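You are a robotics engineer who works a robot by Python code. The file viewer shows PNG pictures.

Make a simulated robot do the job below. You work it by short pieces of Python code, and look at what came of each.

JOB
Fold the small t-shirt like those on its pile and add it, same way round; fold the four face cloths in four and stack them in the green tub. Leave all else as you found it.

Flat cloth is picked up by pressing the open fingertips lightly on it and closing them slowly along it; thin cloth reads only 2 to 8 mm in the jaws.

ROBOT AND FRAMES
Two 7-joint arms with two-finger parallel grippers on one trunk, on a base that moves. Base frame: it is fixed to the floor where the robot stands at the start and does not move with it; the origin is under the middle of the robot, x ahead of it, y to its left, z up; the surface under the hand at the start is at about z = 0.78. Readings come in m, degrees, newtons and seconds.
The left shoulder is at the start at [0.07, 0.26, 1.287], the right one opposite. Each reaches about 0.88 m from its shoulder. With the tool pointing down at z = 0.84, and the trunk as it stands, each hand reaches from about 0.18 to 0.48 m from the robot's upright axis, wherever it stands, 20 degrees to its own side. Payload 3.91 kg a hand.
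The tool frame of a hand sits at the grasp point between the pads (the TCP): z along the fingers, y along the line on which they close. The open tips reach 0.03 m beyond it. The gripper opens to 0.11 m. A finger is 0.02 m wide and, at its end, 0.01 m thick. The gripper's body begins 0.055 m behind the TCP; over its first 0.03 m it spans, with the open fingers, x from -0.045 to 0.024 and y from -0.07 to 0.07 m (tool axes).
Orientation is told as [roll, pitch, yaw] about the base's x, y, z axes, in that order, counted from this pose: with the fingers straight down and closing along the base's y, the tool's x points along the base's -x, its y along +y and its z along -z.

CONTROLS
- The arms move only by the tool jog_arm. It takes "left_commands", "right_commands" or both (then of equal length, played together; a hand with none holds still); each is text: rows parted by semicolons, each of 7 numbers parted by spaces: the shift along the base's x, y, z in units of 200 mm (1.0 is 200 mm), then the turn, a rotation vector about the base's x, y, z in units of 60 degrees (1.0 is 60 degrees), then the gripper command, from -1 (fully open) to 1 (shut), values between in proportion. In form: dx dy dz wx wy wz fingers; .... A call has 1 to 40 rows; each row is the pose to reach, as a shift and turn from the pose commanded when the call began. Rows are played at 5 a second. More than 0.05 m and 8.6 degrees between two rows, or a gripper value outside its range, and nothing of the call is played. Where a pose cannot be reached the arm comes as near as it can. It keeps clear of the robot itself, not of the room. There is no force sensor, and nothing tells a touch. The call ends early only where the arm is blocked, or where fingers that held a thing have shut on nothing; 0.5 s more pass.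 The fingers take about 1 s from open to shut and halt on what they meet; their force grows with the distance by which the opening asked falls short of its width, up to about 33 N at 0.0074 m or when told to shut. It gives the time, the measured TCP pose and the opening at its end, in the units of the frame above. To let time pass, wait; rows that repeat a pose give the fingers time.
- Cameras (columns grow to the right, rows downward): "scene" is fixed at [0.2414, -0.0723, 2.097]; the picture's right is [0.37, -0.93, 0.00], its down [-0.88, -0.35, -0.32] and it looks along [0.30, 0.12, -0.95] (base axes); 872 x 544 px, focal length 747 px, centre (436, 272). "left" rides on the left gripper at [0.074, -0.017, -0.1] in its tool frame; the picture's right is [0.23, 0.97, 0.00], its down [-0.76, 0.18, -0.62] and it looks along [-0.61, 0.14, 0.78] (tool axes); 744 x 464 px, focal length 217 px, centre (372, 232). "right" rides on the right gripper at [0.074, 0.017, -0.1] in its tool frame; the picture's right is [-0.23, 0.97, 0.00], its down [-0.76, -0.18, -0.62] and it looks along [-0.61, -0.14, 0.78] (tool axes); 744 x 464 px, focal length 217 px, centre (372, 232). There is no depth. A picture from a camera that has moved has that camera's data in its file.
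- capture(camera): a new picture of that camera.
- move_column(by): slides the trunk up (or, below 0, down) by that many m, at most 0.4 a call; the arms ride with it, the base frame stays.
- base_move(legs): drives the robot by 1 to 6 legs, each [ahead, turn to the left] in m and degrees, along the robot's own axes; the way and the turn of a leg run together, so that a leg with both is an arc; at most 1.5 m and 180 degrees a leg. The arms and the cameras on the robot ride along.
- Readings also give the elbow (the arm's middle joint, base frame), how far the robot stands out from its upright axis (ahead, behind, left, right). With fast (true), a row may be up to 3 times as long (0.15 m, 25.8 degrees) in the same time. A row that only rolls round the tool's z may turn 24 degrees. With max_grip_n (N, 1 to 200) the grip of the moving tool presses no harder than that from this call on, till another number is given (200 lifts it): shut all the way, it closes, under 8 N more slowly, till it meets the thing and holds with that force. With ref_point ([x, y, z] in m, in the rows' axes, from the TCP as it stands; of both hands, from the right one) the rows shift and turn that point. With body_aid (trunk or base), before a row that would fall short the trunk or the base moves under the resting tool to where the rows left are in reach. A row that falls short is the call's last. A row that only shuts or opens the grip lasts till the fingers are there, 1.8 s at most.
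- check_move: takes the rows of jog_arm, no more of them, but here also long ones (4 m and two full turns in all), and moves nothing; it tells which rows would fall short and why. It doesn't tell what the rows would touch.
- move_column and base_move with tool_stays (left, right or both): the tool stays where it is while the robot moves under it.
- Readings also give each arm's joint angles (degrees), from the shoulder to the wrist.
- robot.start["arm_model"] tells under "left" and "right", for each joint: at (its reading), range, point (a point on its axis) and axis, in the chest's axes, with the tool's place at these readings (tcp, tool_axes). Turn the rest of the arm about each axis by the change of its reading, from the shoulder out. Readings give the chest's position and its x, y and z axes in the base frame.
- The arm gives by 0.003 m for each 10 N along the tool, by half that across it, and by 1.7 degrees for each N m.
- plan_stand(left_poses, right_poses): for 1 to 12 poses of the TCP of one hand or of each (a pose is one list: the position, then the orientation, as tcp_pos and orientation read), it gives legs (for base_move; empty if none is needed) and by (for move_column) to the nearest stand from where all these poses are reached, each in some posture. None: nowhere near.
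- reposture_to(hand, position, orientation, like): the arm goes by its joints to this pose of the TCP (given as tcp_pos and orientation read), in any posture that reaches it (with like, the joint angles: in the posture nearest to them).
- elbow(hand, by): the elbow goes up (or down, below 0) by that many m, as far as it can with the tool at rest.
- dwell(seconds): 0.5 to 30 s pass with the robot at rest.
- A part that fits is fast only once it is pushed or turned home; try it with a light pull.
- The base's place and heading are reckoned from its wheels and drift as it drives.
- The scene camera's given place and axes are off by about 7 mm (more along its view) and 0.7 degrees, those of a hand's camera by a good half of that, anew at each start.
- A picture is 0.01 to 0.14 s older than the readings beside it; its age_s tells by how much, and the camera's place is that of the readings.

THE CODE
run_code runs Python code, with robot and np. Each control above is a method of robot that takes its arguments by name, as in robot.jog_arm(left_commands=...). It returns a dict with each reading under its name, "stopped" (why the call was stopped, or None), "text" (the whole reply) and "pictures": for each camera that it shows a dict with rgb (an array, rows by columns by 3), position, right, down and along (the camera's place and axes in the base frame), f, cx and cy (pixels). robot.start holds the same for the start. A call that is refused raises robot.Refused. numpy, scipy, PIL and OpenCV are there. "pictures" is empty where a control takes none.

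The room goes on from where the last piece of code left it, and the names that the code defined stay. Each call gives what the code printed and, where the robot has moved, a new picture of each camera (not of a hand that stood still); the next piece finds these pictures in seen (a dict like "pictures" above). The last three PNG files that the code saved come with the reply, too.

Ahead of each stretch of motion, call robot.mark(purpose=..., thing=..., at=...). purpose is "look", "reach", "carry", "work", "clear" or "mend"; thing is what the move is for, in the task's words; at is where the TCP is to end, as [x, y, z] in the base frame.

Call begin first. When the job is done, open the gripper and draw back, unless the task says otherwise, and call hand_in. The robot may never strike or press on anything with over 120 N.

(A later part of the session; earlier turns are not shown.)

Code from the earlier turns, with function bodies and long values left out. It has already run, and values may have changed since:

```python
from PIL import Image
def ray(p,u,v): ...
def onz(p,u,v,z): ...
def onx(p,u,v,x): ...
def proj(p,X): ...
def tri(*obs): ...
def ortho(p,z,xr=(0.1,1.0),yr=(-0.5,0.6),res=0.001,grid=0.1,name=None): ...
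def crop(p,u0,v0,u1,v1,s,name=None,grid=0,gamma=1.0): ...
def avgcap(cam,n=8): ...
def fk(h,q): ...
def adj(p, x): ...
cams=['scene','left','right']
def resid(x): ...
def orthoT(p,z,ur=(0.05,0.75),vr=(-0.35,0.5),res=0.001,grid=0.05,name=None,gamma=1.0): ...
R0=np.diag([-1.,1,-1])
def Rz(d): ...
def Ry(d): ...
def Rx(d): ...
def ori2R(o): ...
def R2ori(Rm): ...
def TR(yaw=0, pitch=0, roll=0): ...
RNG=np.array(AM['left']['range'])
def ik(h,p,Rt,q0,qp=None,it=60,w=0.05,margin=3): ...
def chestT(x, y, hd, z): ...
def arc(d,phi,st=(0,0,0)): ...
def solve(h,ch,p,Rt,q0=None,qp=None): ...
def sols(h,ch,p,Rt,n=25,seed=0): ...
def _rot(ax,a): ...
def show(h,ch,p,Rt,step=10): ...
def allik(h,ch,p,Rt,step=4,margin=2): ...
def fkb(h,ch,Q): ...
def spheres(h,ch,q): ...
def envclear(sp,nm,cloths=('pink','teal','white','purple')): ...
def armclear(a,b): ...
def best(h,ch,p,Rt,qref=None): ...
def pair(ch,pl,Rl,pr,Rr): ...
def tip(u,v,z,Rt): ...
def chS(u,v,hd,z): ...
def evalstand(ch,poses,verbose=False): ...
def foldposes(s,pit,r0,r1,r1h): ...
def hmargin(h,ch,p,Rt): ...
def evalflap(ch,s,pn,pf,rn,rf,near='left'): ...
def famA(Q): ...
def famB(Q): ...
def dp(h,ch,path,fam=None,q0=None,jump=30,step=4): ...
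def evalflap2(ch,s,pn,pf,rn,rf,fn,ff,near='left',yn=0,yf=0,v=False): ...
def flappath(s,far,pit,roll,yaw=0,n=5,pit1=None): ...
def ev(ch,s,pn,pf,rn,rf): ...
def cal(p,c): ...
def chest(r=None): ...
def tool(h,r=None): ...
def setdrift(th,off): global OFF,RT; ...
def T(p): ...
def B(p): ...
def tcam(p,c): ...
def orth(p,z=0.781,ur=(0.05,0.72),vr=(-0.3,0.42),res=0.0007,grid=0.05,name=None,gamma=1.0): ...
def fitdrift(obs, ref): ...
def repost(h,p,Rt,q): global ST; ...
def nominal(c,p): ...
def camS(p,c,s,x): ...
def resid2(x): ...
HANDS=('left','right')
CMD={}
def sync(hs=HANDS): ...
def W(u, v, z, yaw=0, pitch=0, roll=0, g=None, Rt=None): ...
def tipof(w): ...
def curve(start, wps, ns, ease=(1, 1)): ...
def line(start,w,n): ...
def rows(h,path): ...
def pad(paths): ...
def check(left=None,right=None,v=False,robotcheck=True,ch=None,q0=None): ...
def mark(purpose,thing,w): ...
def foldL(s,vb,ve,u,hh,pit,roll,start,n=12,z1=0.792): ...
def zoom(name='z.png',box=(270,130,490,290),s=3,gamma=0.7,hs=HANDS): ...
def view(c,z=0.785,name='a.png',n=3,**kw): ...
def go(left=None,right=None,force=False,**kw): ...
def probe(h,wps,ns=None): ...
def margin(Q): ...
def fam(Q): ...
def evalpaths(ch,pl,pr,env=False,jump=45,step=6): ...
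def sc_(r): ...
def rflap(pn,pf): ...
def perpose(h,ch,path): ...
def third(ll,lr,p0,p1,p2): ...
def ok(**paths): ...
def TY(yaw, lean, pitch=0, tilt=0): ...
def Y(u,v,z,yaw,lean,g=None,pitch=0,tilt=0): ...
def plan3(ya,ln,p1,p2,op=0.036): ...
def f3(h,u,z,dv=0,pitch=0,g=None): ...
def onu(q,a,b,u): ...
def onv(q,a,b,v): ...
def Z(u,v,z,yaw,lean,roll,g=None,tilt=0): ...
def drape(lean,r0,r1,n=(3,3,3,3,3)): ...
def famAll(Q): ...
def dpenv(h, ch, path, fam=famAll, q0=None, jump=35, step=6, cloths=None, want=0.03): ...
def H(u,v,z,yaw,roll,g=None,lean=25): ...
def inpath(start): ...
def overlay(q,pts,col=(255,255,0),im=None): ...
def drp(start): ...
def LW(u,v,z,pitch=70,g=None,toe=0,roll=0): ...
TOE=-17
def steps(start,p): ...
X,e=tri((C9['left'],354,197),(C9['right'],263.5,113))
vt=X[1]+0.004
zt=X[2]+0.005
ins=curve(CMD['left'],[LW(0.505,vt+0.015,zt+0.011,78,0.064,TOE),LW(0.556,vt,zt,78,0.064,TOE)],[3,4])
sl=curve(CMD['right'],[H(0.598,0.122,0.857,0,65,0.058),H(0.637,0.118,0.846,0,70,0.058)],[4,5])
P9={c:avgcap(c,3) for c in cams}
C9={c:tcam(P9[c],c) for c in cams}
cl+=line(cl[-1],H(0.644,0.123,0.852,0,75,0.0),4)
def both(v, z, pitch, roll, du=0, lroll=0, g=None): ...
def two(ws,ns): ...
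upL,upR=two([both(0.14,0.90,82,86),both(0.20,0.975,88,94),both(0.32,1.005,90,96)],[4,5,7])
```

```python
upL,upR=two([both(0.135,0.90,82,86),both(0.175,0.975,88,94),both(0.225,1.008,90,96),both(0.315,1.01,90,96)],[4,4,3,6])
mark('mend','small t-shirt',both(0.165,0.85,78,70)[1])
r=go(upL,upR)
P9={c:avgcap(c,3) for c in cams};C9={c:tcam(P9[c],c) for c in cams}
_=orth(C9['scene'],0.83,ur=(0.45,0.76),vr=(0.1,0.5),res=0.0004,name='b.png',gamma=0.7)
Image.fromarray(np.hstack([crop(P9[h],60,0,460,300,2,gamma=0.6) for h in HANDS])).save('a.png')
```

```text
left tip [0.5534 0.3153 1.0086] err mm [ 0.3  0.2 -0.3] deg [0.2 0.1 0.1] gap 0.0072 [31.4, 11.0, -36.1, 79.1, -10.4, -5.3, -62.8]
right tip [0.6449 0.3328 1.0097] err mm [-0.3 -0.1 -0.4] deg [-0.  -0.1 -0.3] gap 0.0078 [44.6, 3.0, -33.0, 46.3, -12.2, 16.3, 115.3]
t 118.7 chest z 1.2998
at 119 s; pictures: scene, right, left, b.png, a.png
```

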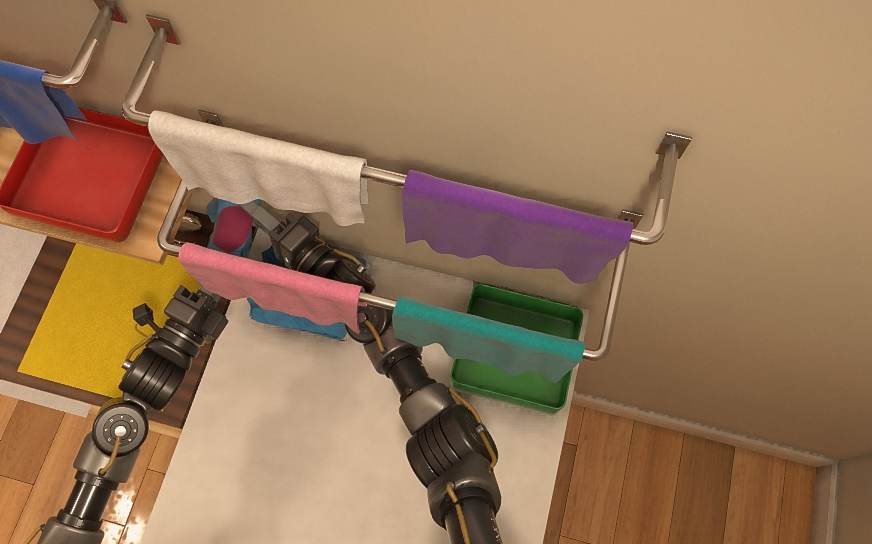

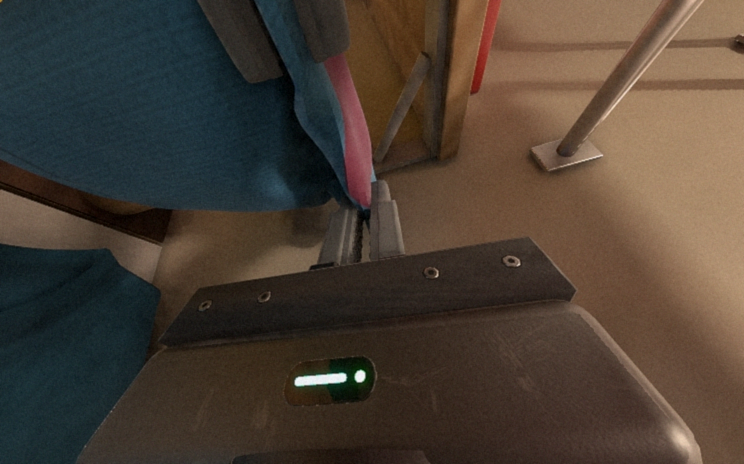

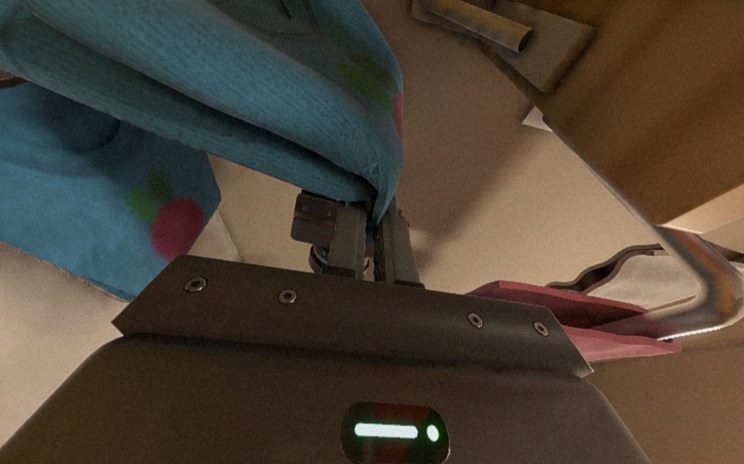

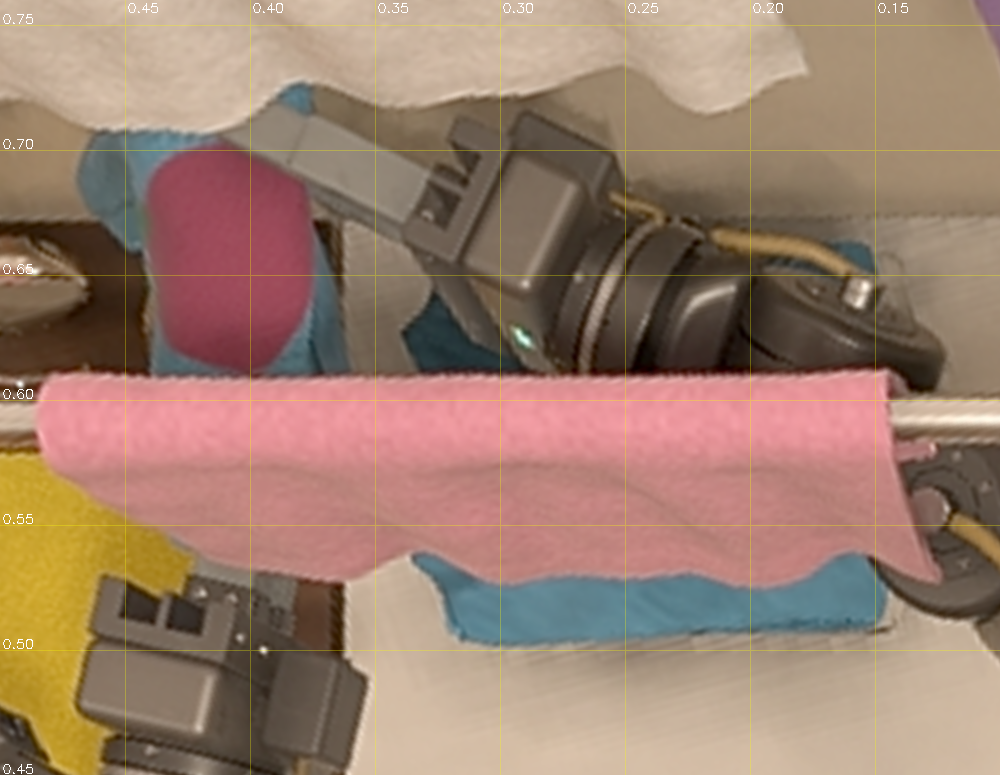

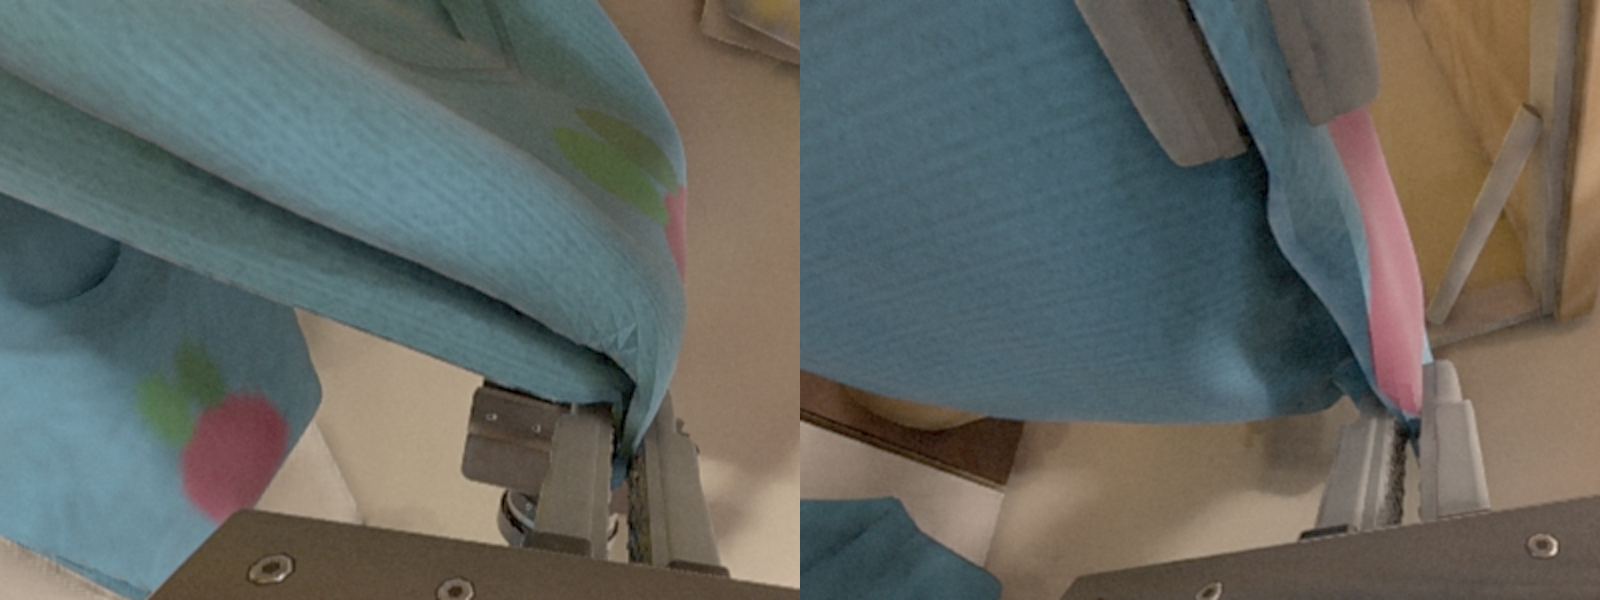

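```python
dL,dR=two([both(0.29,0.998,90,96),both(0.272,0.975,89,94),both(0.228,0.942,86,90),both(0.188,0.898,82,82),both(0.163,0.843,78,72)],[3,3,4,4,5])
_=check(dL,dR,robotcheck=False)
mark('carry','small t-shirt',dR[-1])
r=go(dL,dR)
P9={c:avgcap(c,3) for c in cams};C9={c:tcam(P9[c],c) for c in cams}
_=orth(C9['scene'],0.835,ur=(0.45,0.72),vr=(0.05,0.42),res=0.0004,name='b.png',gamma=0.7)
Image.fromarray(np.hstack([crop(P9[h],100,0,500,300,2,gamma=0.6) for h in HANDS])).save('a.png')
```

```text
left 19 rows, step 0.016 1.1 margin 20 env (-0.011, 'pink', 'body', 0) end [ 33.  -1. -67.  55.  13.  -4. -56.]
right 19 rows, step 0.015 2.6 margin 26 env (-0.014, 'pink', 'j5', 0) end [ 39.  23. -55.  54.  -8.  11. 124.]
arms (0.038, 'body', 'cam', 18)
left tip [0.5536 0.1626 0.8421] err mm [ 0.6 -0.4 -0.1] deg [-0.2 -0.4  0. ] gap 0.0072 [26.4, -5.9, -46.0, 55.8, 1.6, -1.1, -74.4]
right tip [0.6449 0.181  0.8433] err mm [-0.  -0.1  0.2] deg [0.3 0.1 0.1] gap 0.0077 [35.7, 19.1, -39.6, 52.4, -18.3, 9.9, 111.6]
t 123.3 chest z 1.2998
at 124 s; pictures: scene, right, left, b.png, a.png
```

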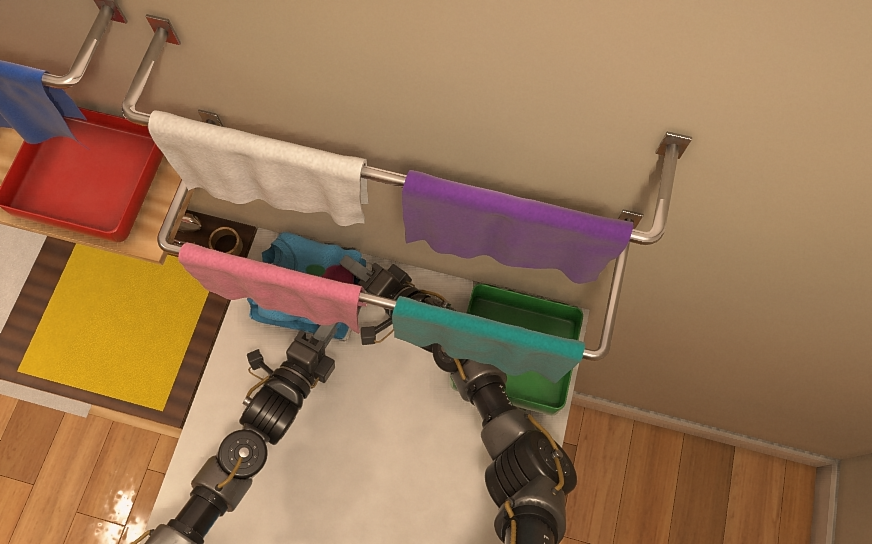

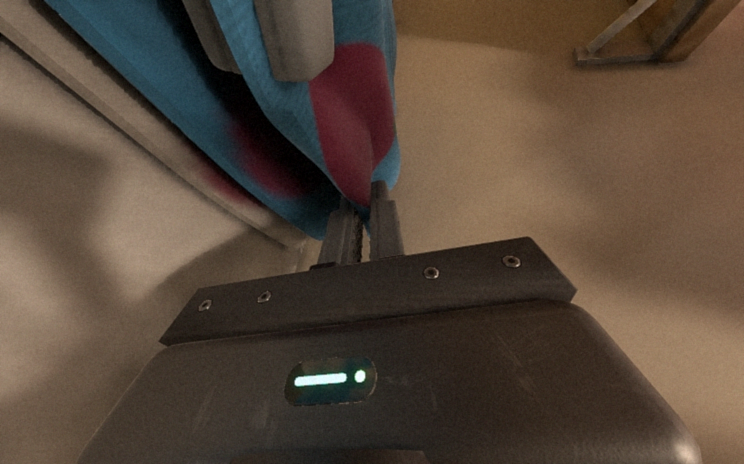

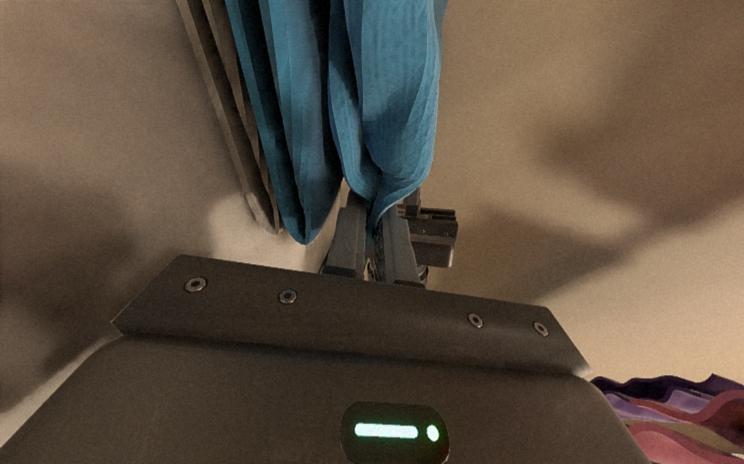

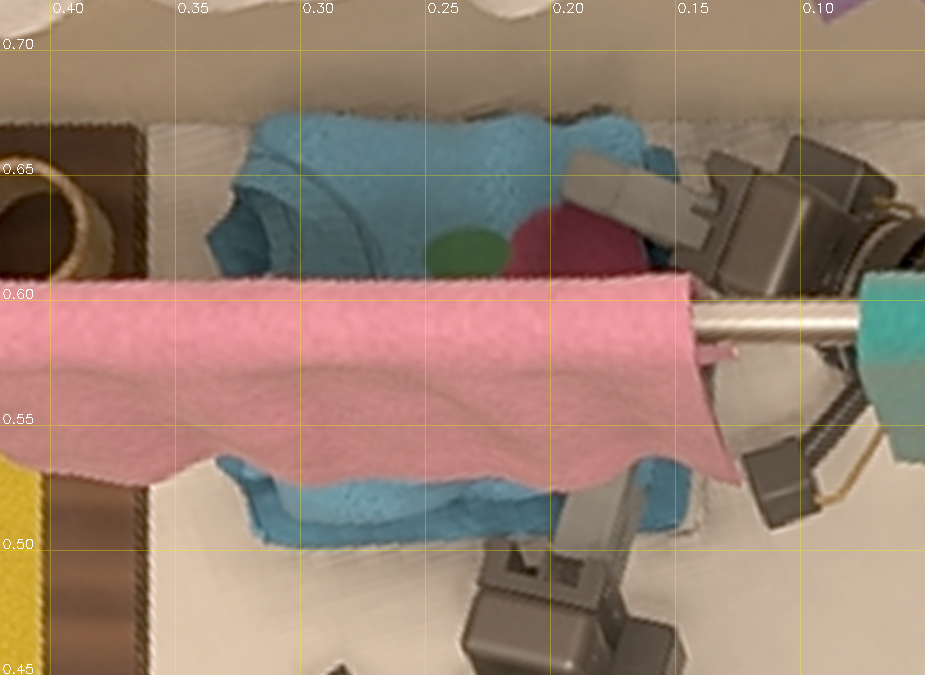

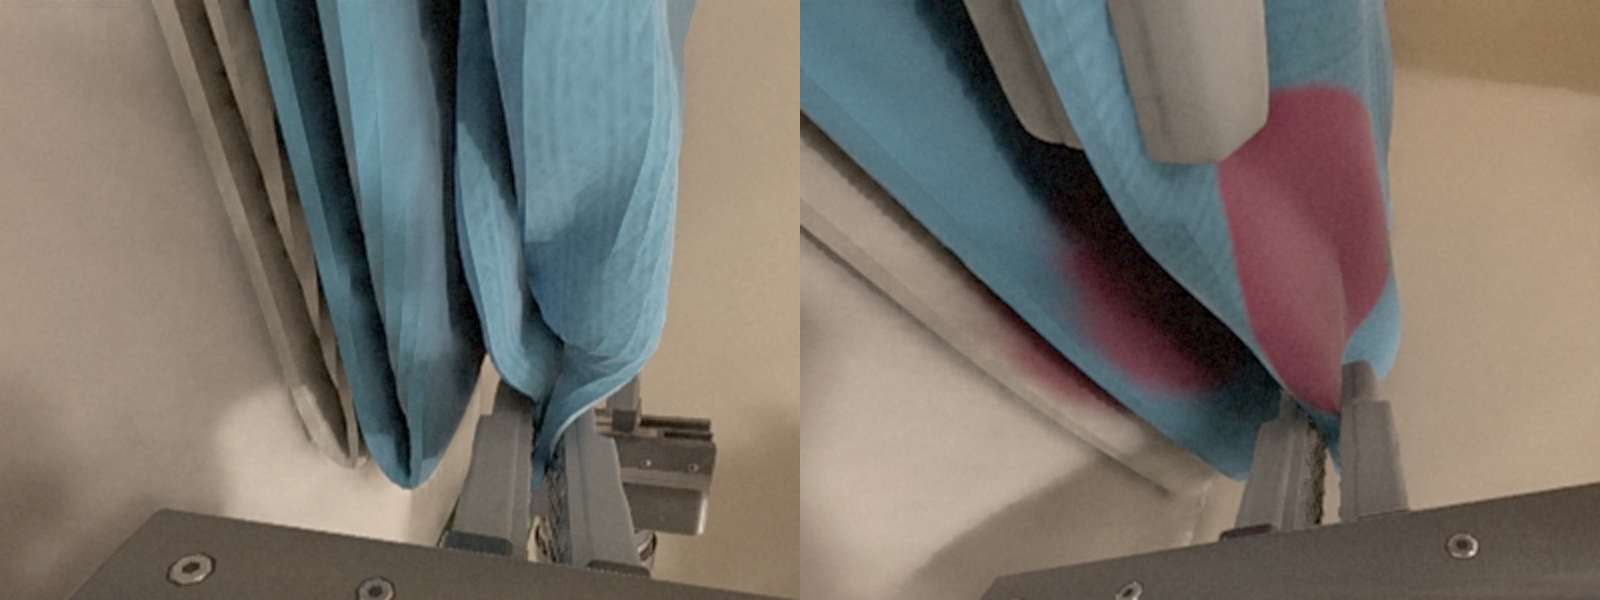

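```python
dL,dR=two([both(0.146,0.839,78,72,du=-0.002)],[4])
r=go(dL,dR)
P9={c:avgcap(c,3) for c in cams};C9={c:tcam(P9[c],c) for c in cams}
_=orth(C9['scene'],0.835,ur=(0.45,0.72),vr=(0.05,0.42),res=0.0004,name='b.png',gamma=0.7)
Image.fromarray(np.hstack([crop(P9[h],100,0,500,300,2,gamma=0.6) for h in HANDS])).save('a.png')
```

```text
left tip [0.5514 0.146  0.8374] err mm [ 0.4 -0.  -0.7] deg [-0.2 -0.3  0.1] gap 0.0072 [25.7, -7.6, -46.7, 54.6, 3.1, -0.7, -75.4]
right tip [0.6426 0.1634 0.8386] err mm [-0.4 -0.7 -0.5] deg [0.3 0.1 0.1] gap 0.0077 [34.0, 20.9, -38.9, 54.3, -18.6, 10.3, 111.7]
t 128.1 chest z 1.2998
at 128 s; pictures: scene, right, left, b.png, a.png
```

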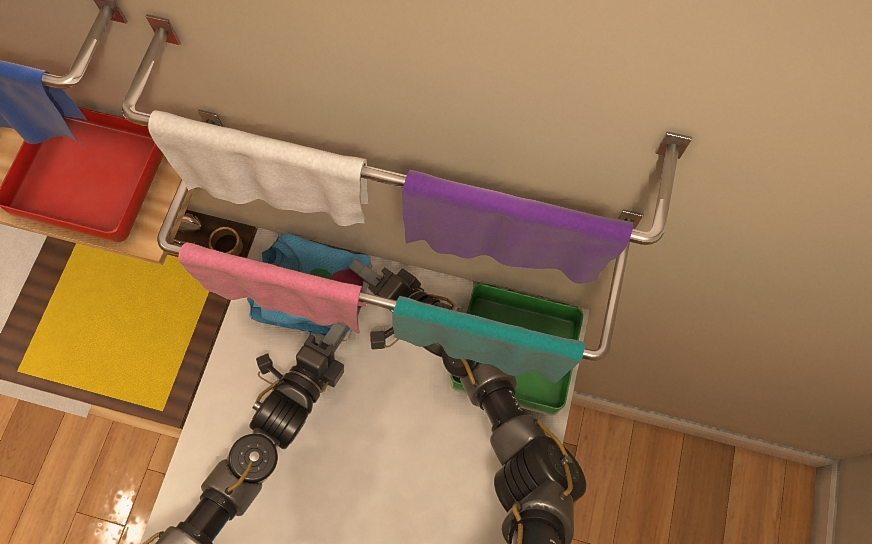

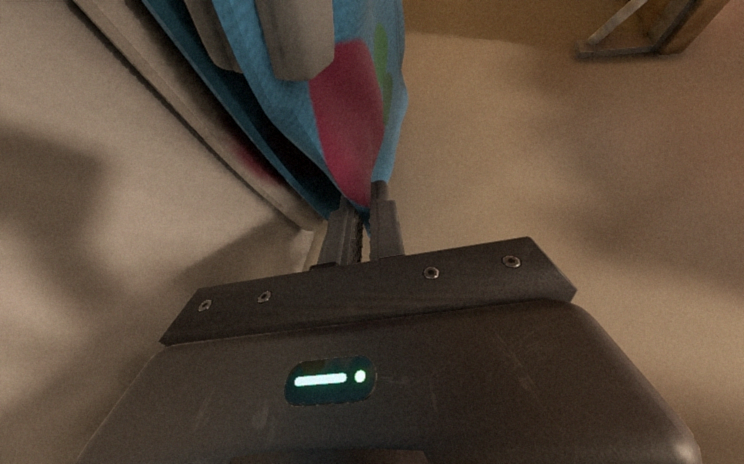

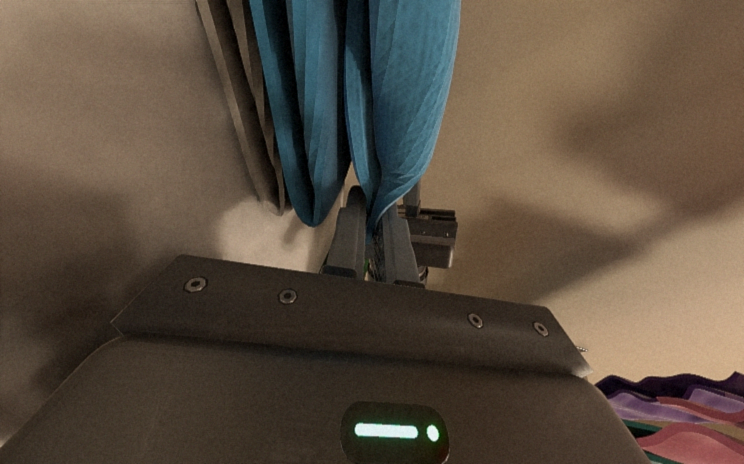

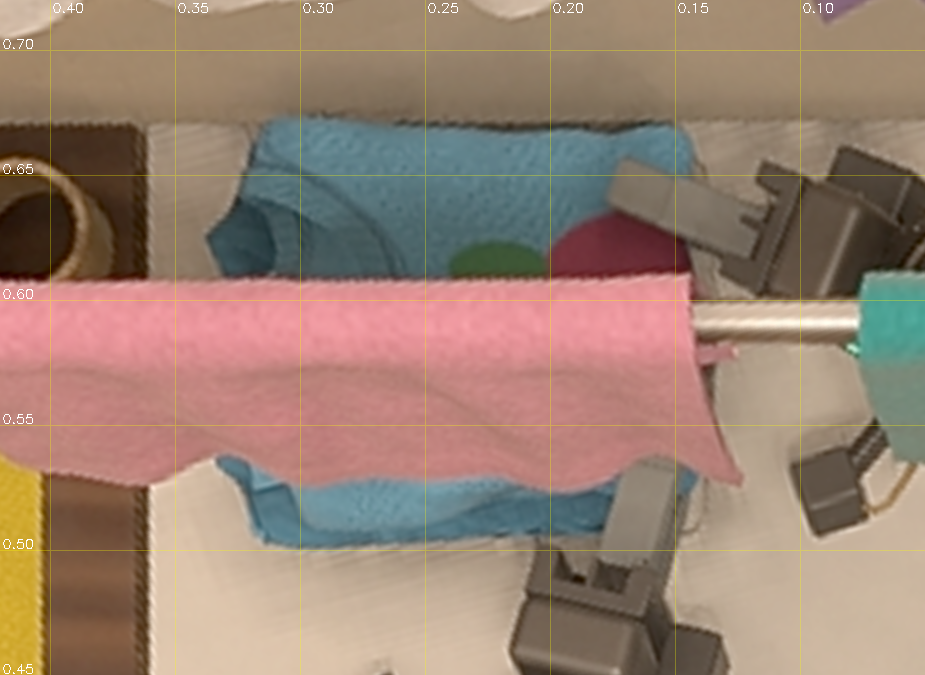

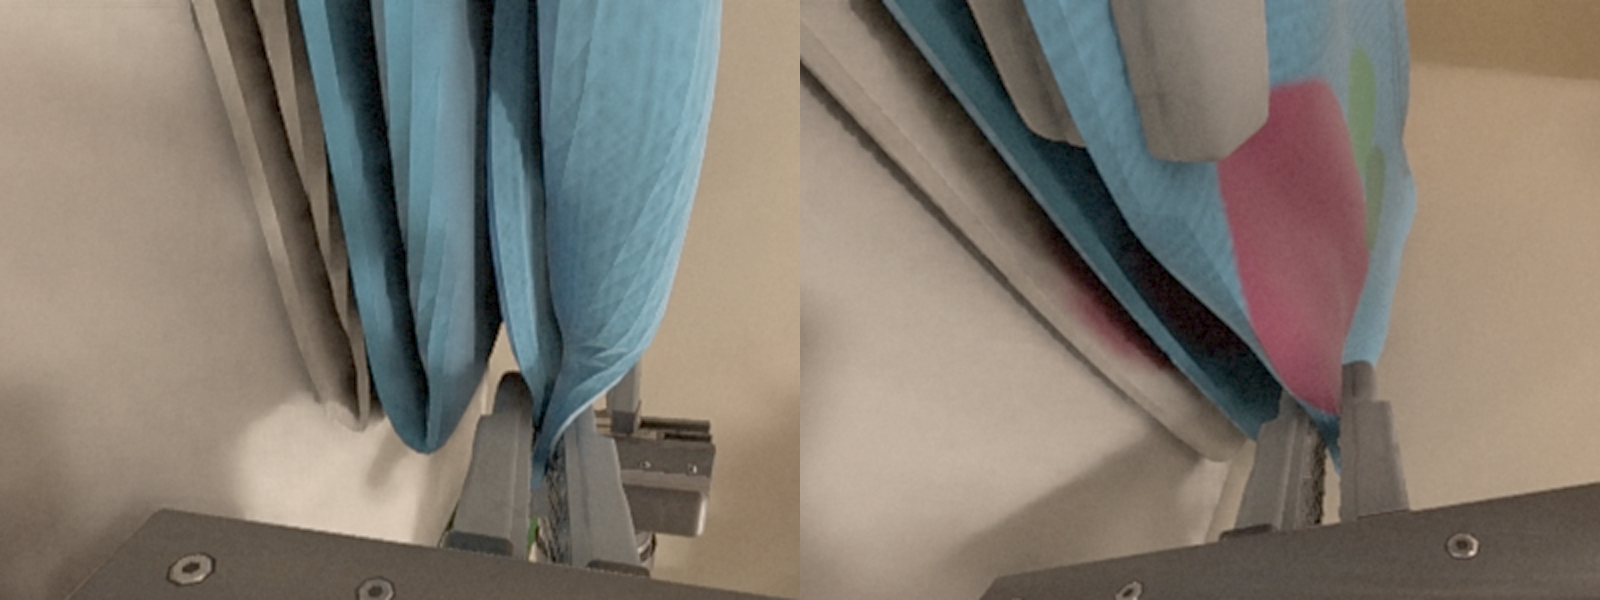

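```python
oL=curve(CMD['left'],[LW(0.551,0.143,0.846,78,0.032,TOE*0.8),LW(0.495,0.15,0.858,78,0.04,TOE*0.8),LW(0.41,0.22,0.90,72,0.04,-8),LW(0.36,0.28,0.96,68,0.04,0)],[3,4,5,5])
oR=curve(CMD['right'],[H(0.642,0.159,0.846,0,72,0.032),H(0.625,0.115,0.855,0,72,0.04),H(0.50,0.08,0.89,-10,72,0.04,lean=30),H(0.38,0.08,0.95,-25,70,0.04,lean=38)],[3,4,5,5])
_=check(oL,oR)
mark('clear','small t-shirt',oR[-1])
r=go(oL,oR)
P10={c:avgcap(c,4) for c in cams};C10={c:tcam(P10[c],c) for c in cams}
_=orth(C10['scene'],0.835,ur=(0.45,0.72),vr=(0.05,0.42),res=0.0004,name='b.png',gamma=0.7)
```

```text
left 17 rows, step 0.026 2.3 margin 12 env (0.006, 'table', 'body', 0) end [ 12.  23. -50. 122.  17. -51. -72.]
right 17 rows, step 0.037 5.9 margin 17 env (-0.002, 'tub', 'body', 7) end [-12.   4. -46. 127.  55. -28.  52.]
arms (0.038, 'body', 'cam', 0)
every row is in reach
left tip [0.3602 0.2799 0.9601] err mm [ 0.3 -0.   0.3] deg [ 0.   0.3 -0.1] gap 0.0413 [6.0, 16.5, -38.6, 122.0, 7.7, -51.0, -75.9]
right tip [0.3799 0.0792 0.9499] err mm [-0.  -0.9  0. ] deg [0.  0.2 0.1] gap 0.0401 [-16.6, -1.4, -38.2, 127.0, 44.8, -27.2, 51.2]
t 132.2 chest z 1.2999
at 132 s; pictures: scene, right, left, b.png
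```

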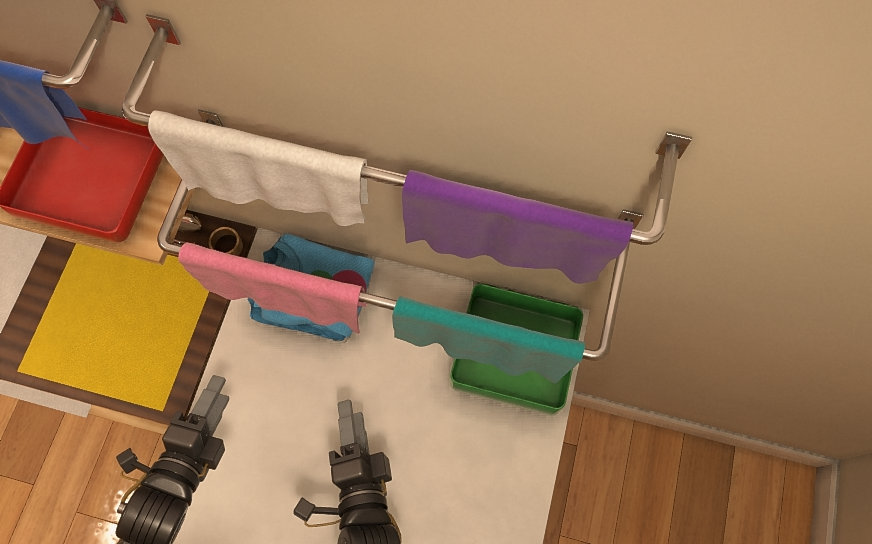

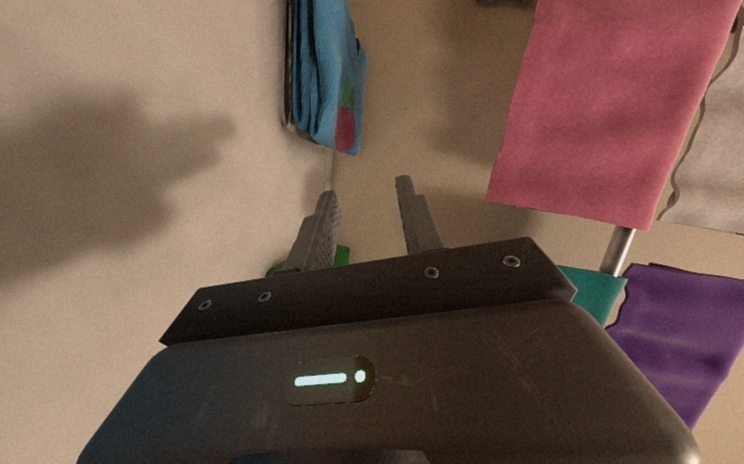

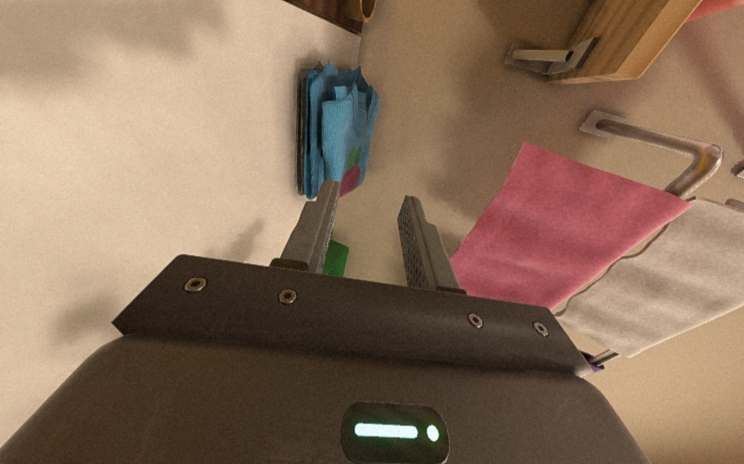

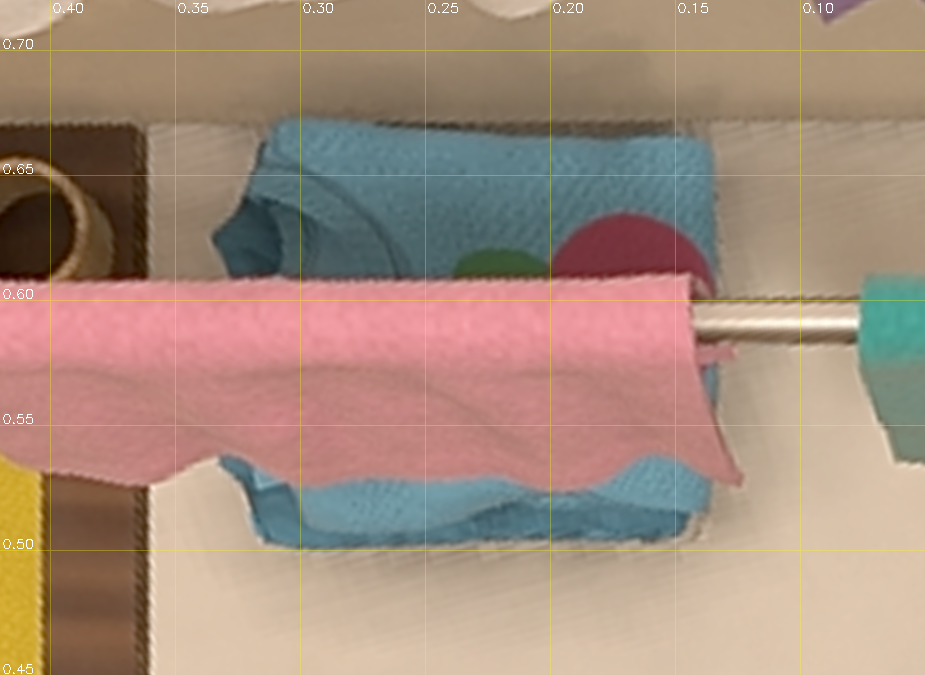

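```python
Image.fromarray(np.rot90(crop(P10['left'],275,45,400,215,7,gamma=0.65),1)).save('a.png')
crop(P10['left'],430,90,744,400,3.5,'b.png',grid=20,gamma=0.7)
_=crop(P10['right'],460,0,744,440,2.5,'c.png',grid=20,gamma=0.6)
```

```text
at 132 s; pictures: a.png, b.png, c.png
```

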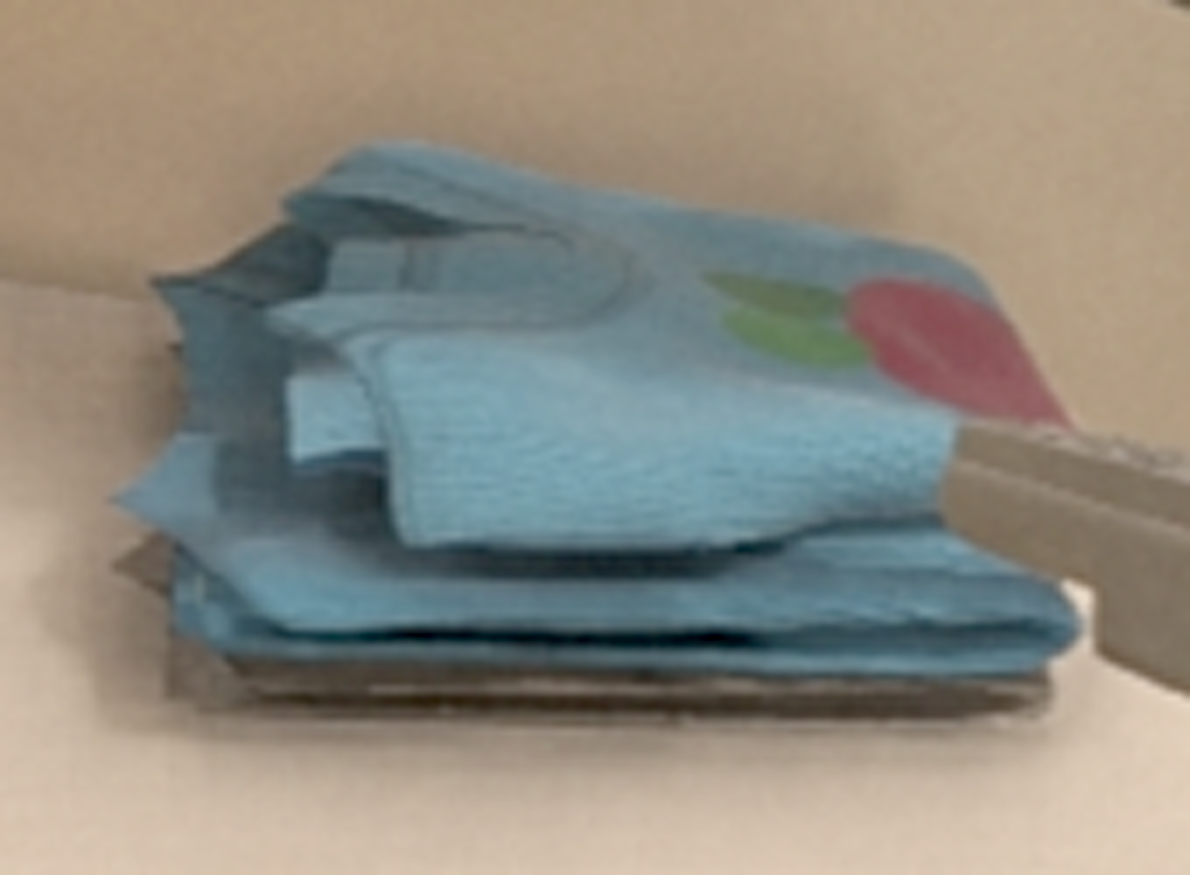

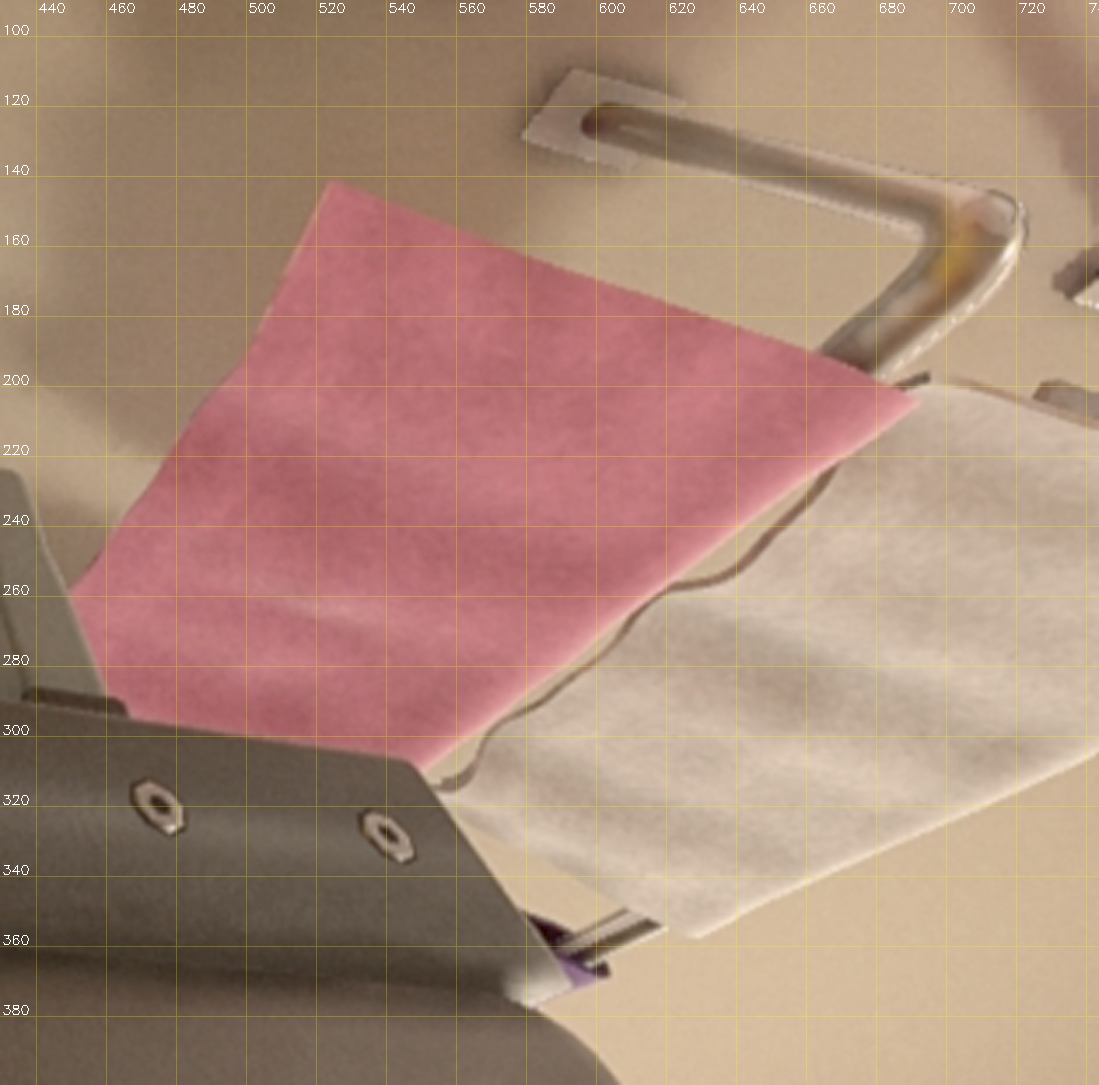

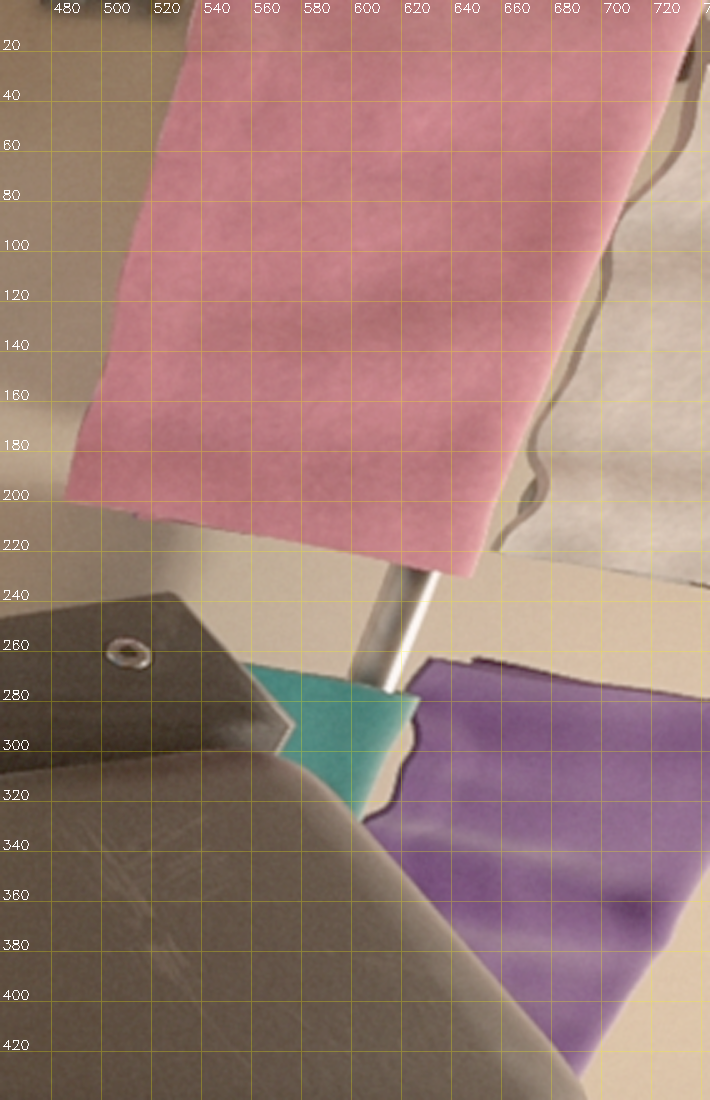

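```python
import inspect
print(RNG)
for c in ('scene','left','right'):
    crop(P10[c],0,0,P10[c]['rgb'].shape[1],P10[c]['rgb'].shape[0],1.6,name=f'{c}.png',gamma=0.8)
```

```text
[[ -66.  170.]
 [ -23.  147.]
 [-147.  147.]
 [   2.  144.]
 [ -84.   84.]
 [-115.  115.]
 [-172.  172.]]
at 132 s; pictures: scene.png, left.png, right.png
```

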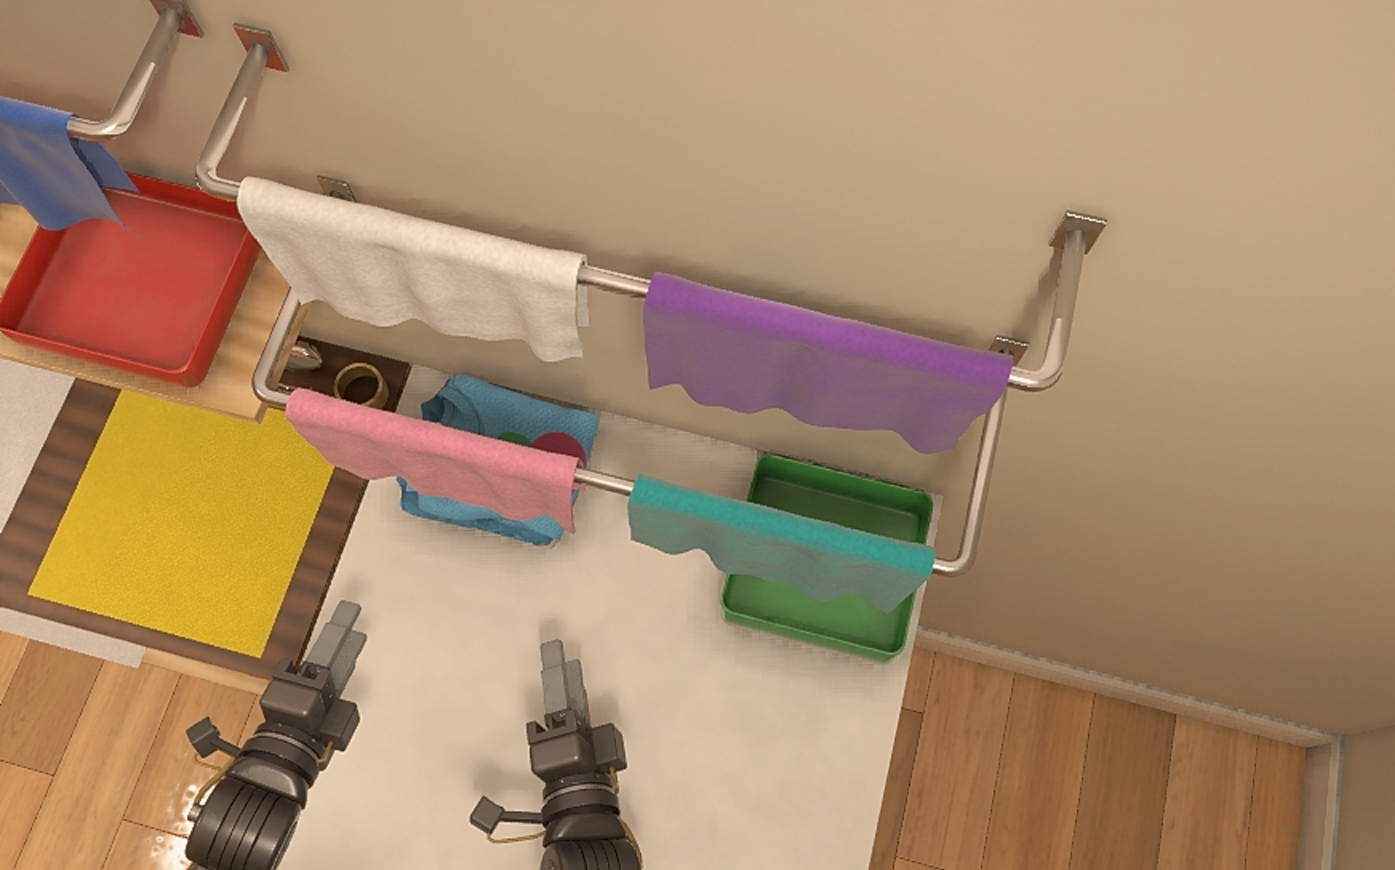

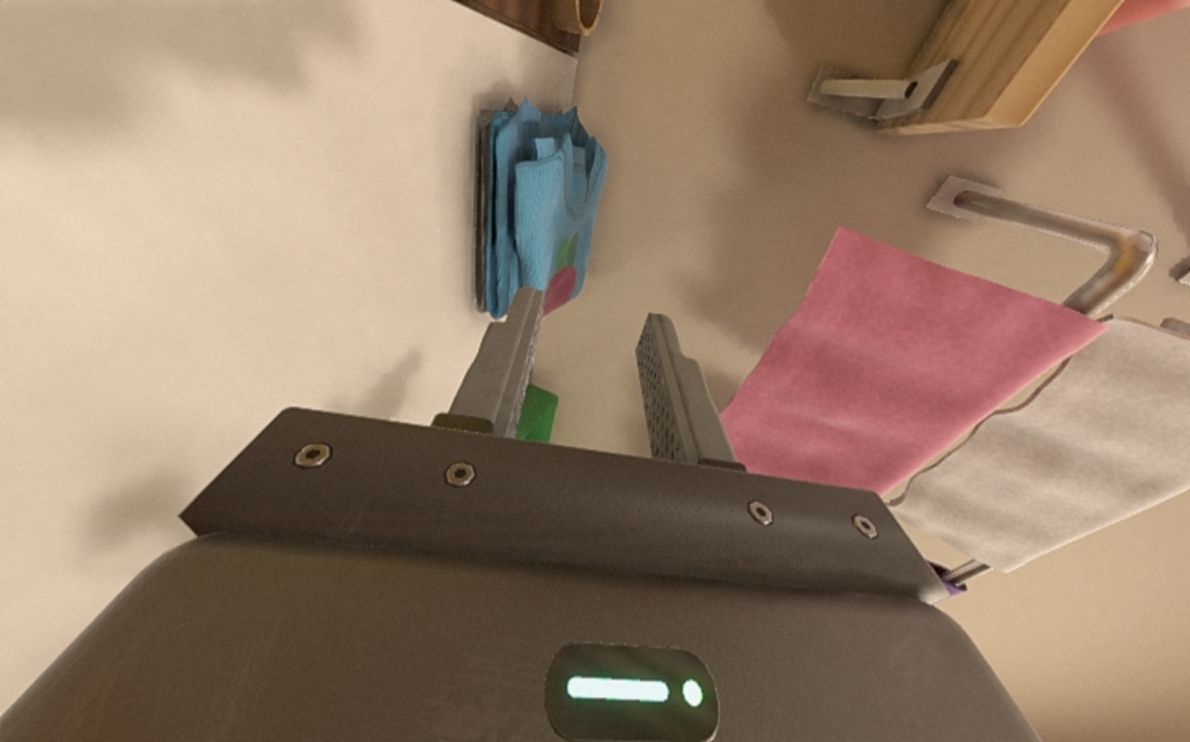

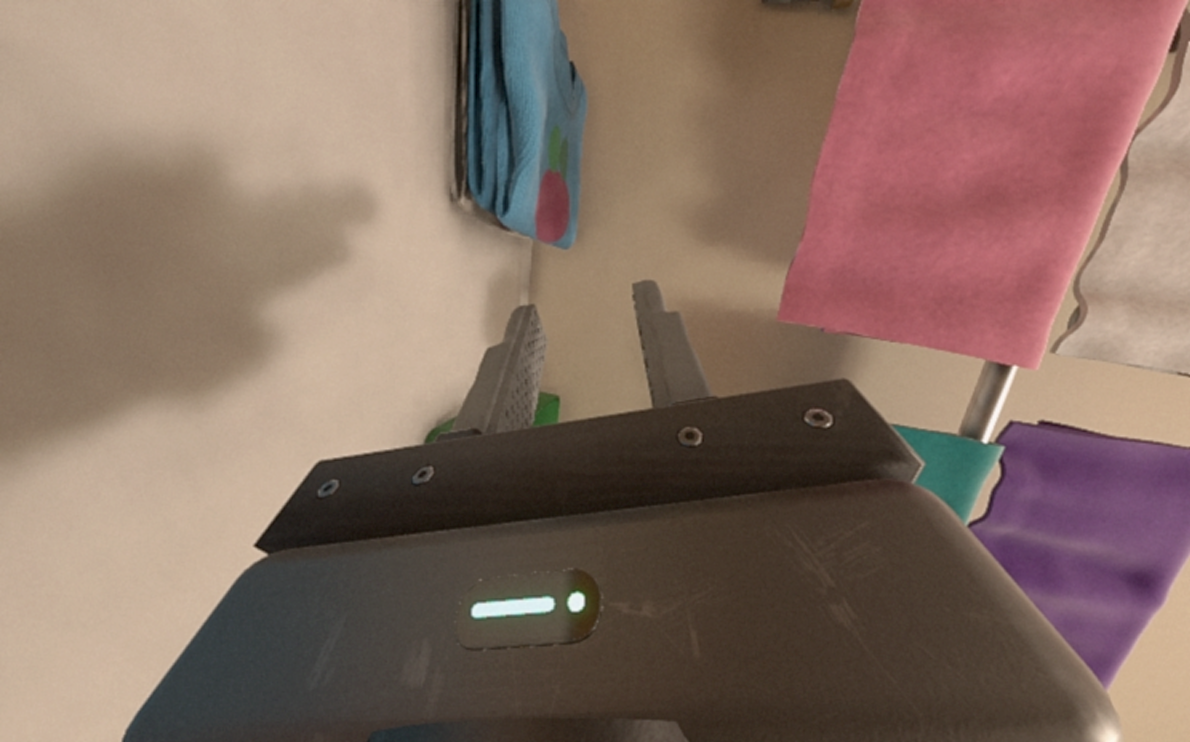

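```python
def PR(h,psi,th,toe):
    s=1 if h=='left' else -1
    return Rz(psi)@Ry(-th)@Rx(-s*toe)@Rz(-90*s)@R0
def PW(h,c,d,psi,th,toe,g=None):
    s=1 if h=='left' else -1
    p=np.array(c,float)+Rz(psi)@[0,s*d,0]
    return W(*p,g=g,Rt=PR(h,psi,th,toe))
def best(h,ch,w):
    Q=allik(h,ch,w[0],w[1],step=4,margin=0)
    if not len(Q): return -99,None
    m=margin(Q);return int(m.max()),Q[m.argmax()]
print(PR('left',0,0,20).round(2),PR('right',0,0,20).round(2),TR(-90,68,0).round(2),PR('left',0,68,0).round(2),sep='\n')
keys={'teal':((0.492,-0.095,1.19),0.09,0,75,10),'pink':((0.492,0.2,1.19),0.09,0,85,10),'purp':((0.569,-0.095,1.39),0.09,0,65,10),'whit':((0.569,0.2,1.39),0.09,0,65,10),
'lay+':((0.33,0.02,0.79),0.09,45,40,10),'lay-':((0.33,0.02,0.79),0.09,-45,40,10),'p2+':((0.35,0.02,0.78),0.045,45,10,20),'p2-':((0.35,0.02,0.78),0.045,-45,10,20),
'tub0':((0.65,-0.155,0.92),0.045,0,75,20),'tub1':((0.548,-0.155,0.805),0.045,0,40,20)}
print(chest()[0],np.degrees(np.arctan2(chest()[1][1,0],chest()[1][0,0])))
print('        ',list(keys))
for hd in (-10,0,10,20,26):
  for z in (1.2,1.3,1.4):
    ch=chS(-0.09,-0.01,hd,z)
    print(hd,z,[tuple(best(h,ch,PW(h,*k))[0] for h in HANDS) for k in keys.values()])
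```

```text
[[-0.    1.    0.  ]
 [ 0.94  0.   -0.34]
 [-0.34 -0.   -0.94]]
[[-0.   -1.    0.  ]
 [-0.94  0.    0.34]
 [-0.34  0.   -0.94]]
[[-0.    0.37  0.93]
 [ 1.    0.    0.  ]
 [-0.    0.93 -0.37]]
[[-0.    0.37  0.93]
 [ 1.    0.    0.  ]
 [-0.    0.93 -0.37]]
[-0.0886 -0.0078  1.2999] 25.970283829848395
         ['teal', 'pink', 'purp', 'whit', 'lay+', 'lay-', 'p2+', 'p2-', 'tub0', 'tub1']
-10 1.2 [(1, 15), (-99, 11), (17, 29), (19, -99), (-99, 40), (21, -99), (-99, 22), (31, 12), (39, 49), (38, 51)]
-10 1.3 [(9, 15), (0, 10), (21, 36), (21, -3), (-99, 42), (37, 4), (27, 19), (38, 19), (33, 43), (36, 46)]
-10 1.4 [(13, 21), (9, 2), (21, 34), (18, 0), (11, 36), (55, 14), (45, 8), (41, 26), (23, 23), (28, 35)]
0 1.2 [(9, 5), (5, 13), (23, 24), (24, 10), (-99, 32), (29, -99), (10, 31), (31, 9), (25, 51), (26, 46)]
0 1.3 [(17, 5), (7, 15), (27, 24), (27, 12), (0, 46), (44, -99), (28, 33), (35, 27), (19, 57), (23, 59)]
0 1.4 [(21, -99), (16, 16), (24, 25), (26, 11), (15, 47), (54, 15), (43, 27), (35, 35), (-99, 41), (11, 49)]
10 1.2 [(17, -99), (13, 5), (19, 14), (31, 18), (-99, 23), (38, -99), (16, 31), (29, 7), (11, 42), (13, 37)]
10 1.3 [(25, -99), (16, 6), (21, 17), (37, 19), (5, 38), (49, -99), (27, 36), (27, 26), (-3, 56), (8, 51)]
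10 1.4 [(27, 4), (24, 8), (21, 2), (36, 16), (20, 56), (43, 10), (34, 40), (18, 43), (-99, 53), (-99, 59)]
20 1.2 [(11, -99), (23, -99), (8, 9), (36, 16), (-99, 15), (40, -99), (14, 30), (16, -99), (-99, 35), (-99, 30)]
20 1.3 [(19, -99), (25, -99), (11, 6), (42, 17), (10, 32), (37, -99), (22, 41), (11, 25), (-99, 49), (-99, 44)]
20 1.4 [(19, -99), (33, 0), (12, 6), (45, 15), (20, 51), (30, 7), (26, 44), (-12, 45), (-99, 61), (-99, 62)]
26 1.2 [(8, -99), (30, -99), (-6, 13), (35, 11), (-99, -99), (32, -99), (12, 25), (6, 6), (-99, 31), (-99, 26)]
26 1.3 [(13, -99), (31, -99), (1, -99), (40, 14), (13, 29), (29, -99), (19, 40), (-99, 22), (-99, 45), (-99, 41)]
26 1.4 [(14, -99), (38, -21), (3, 3), (43, 6), (12, 48), (22, 5), (20, 45), (-99, 41), (-99, 62), (-99, 59)]
at 132 s; pictures: none, as the robot has not moved
```

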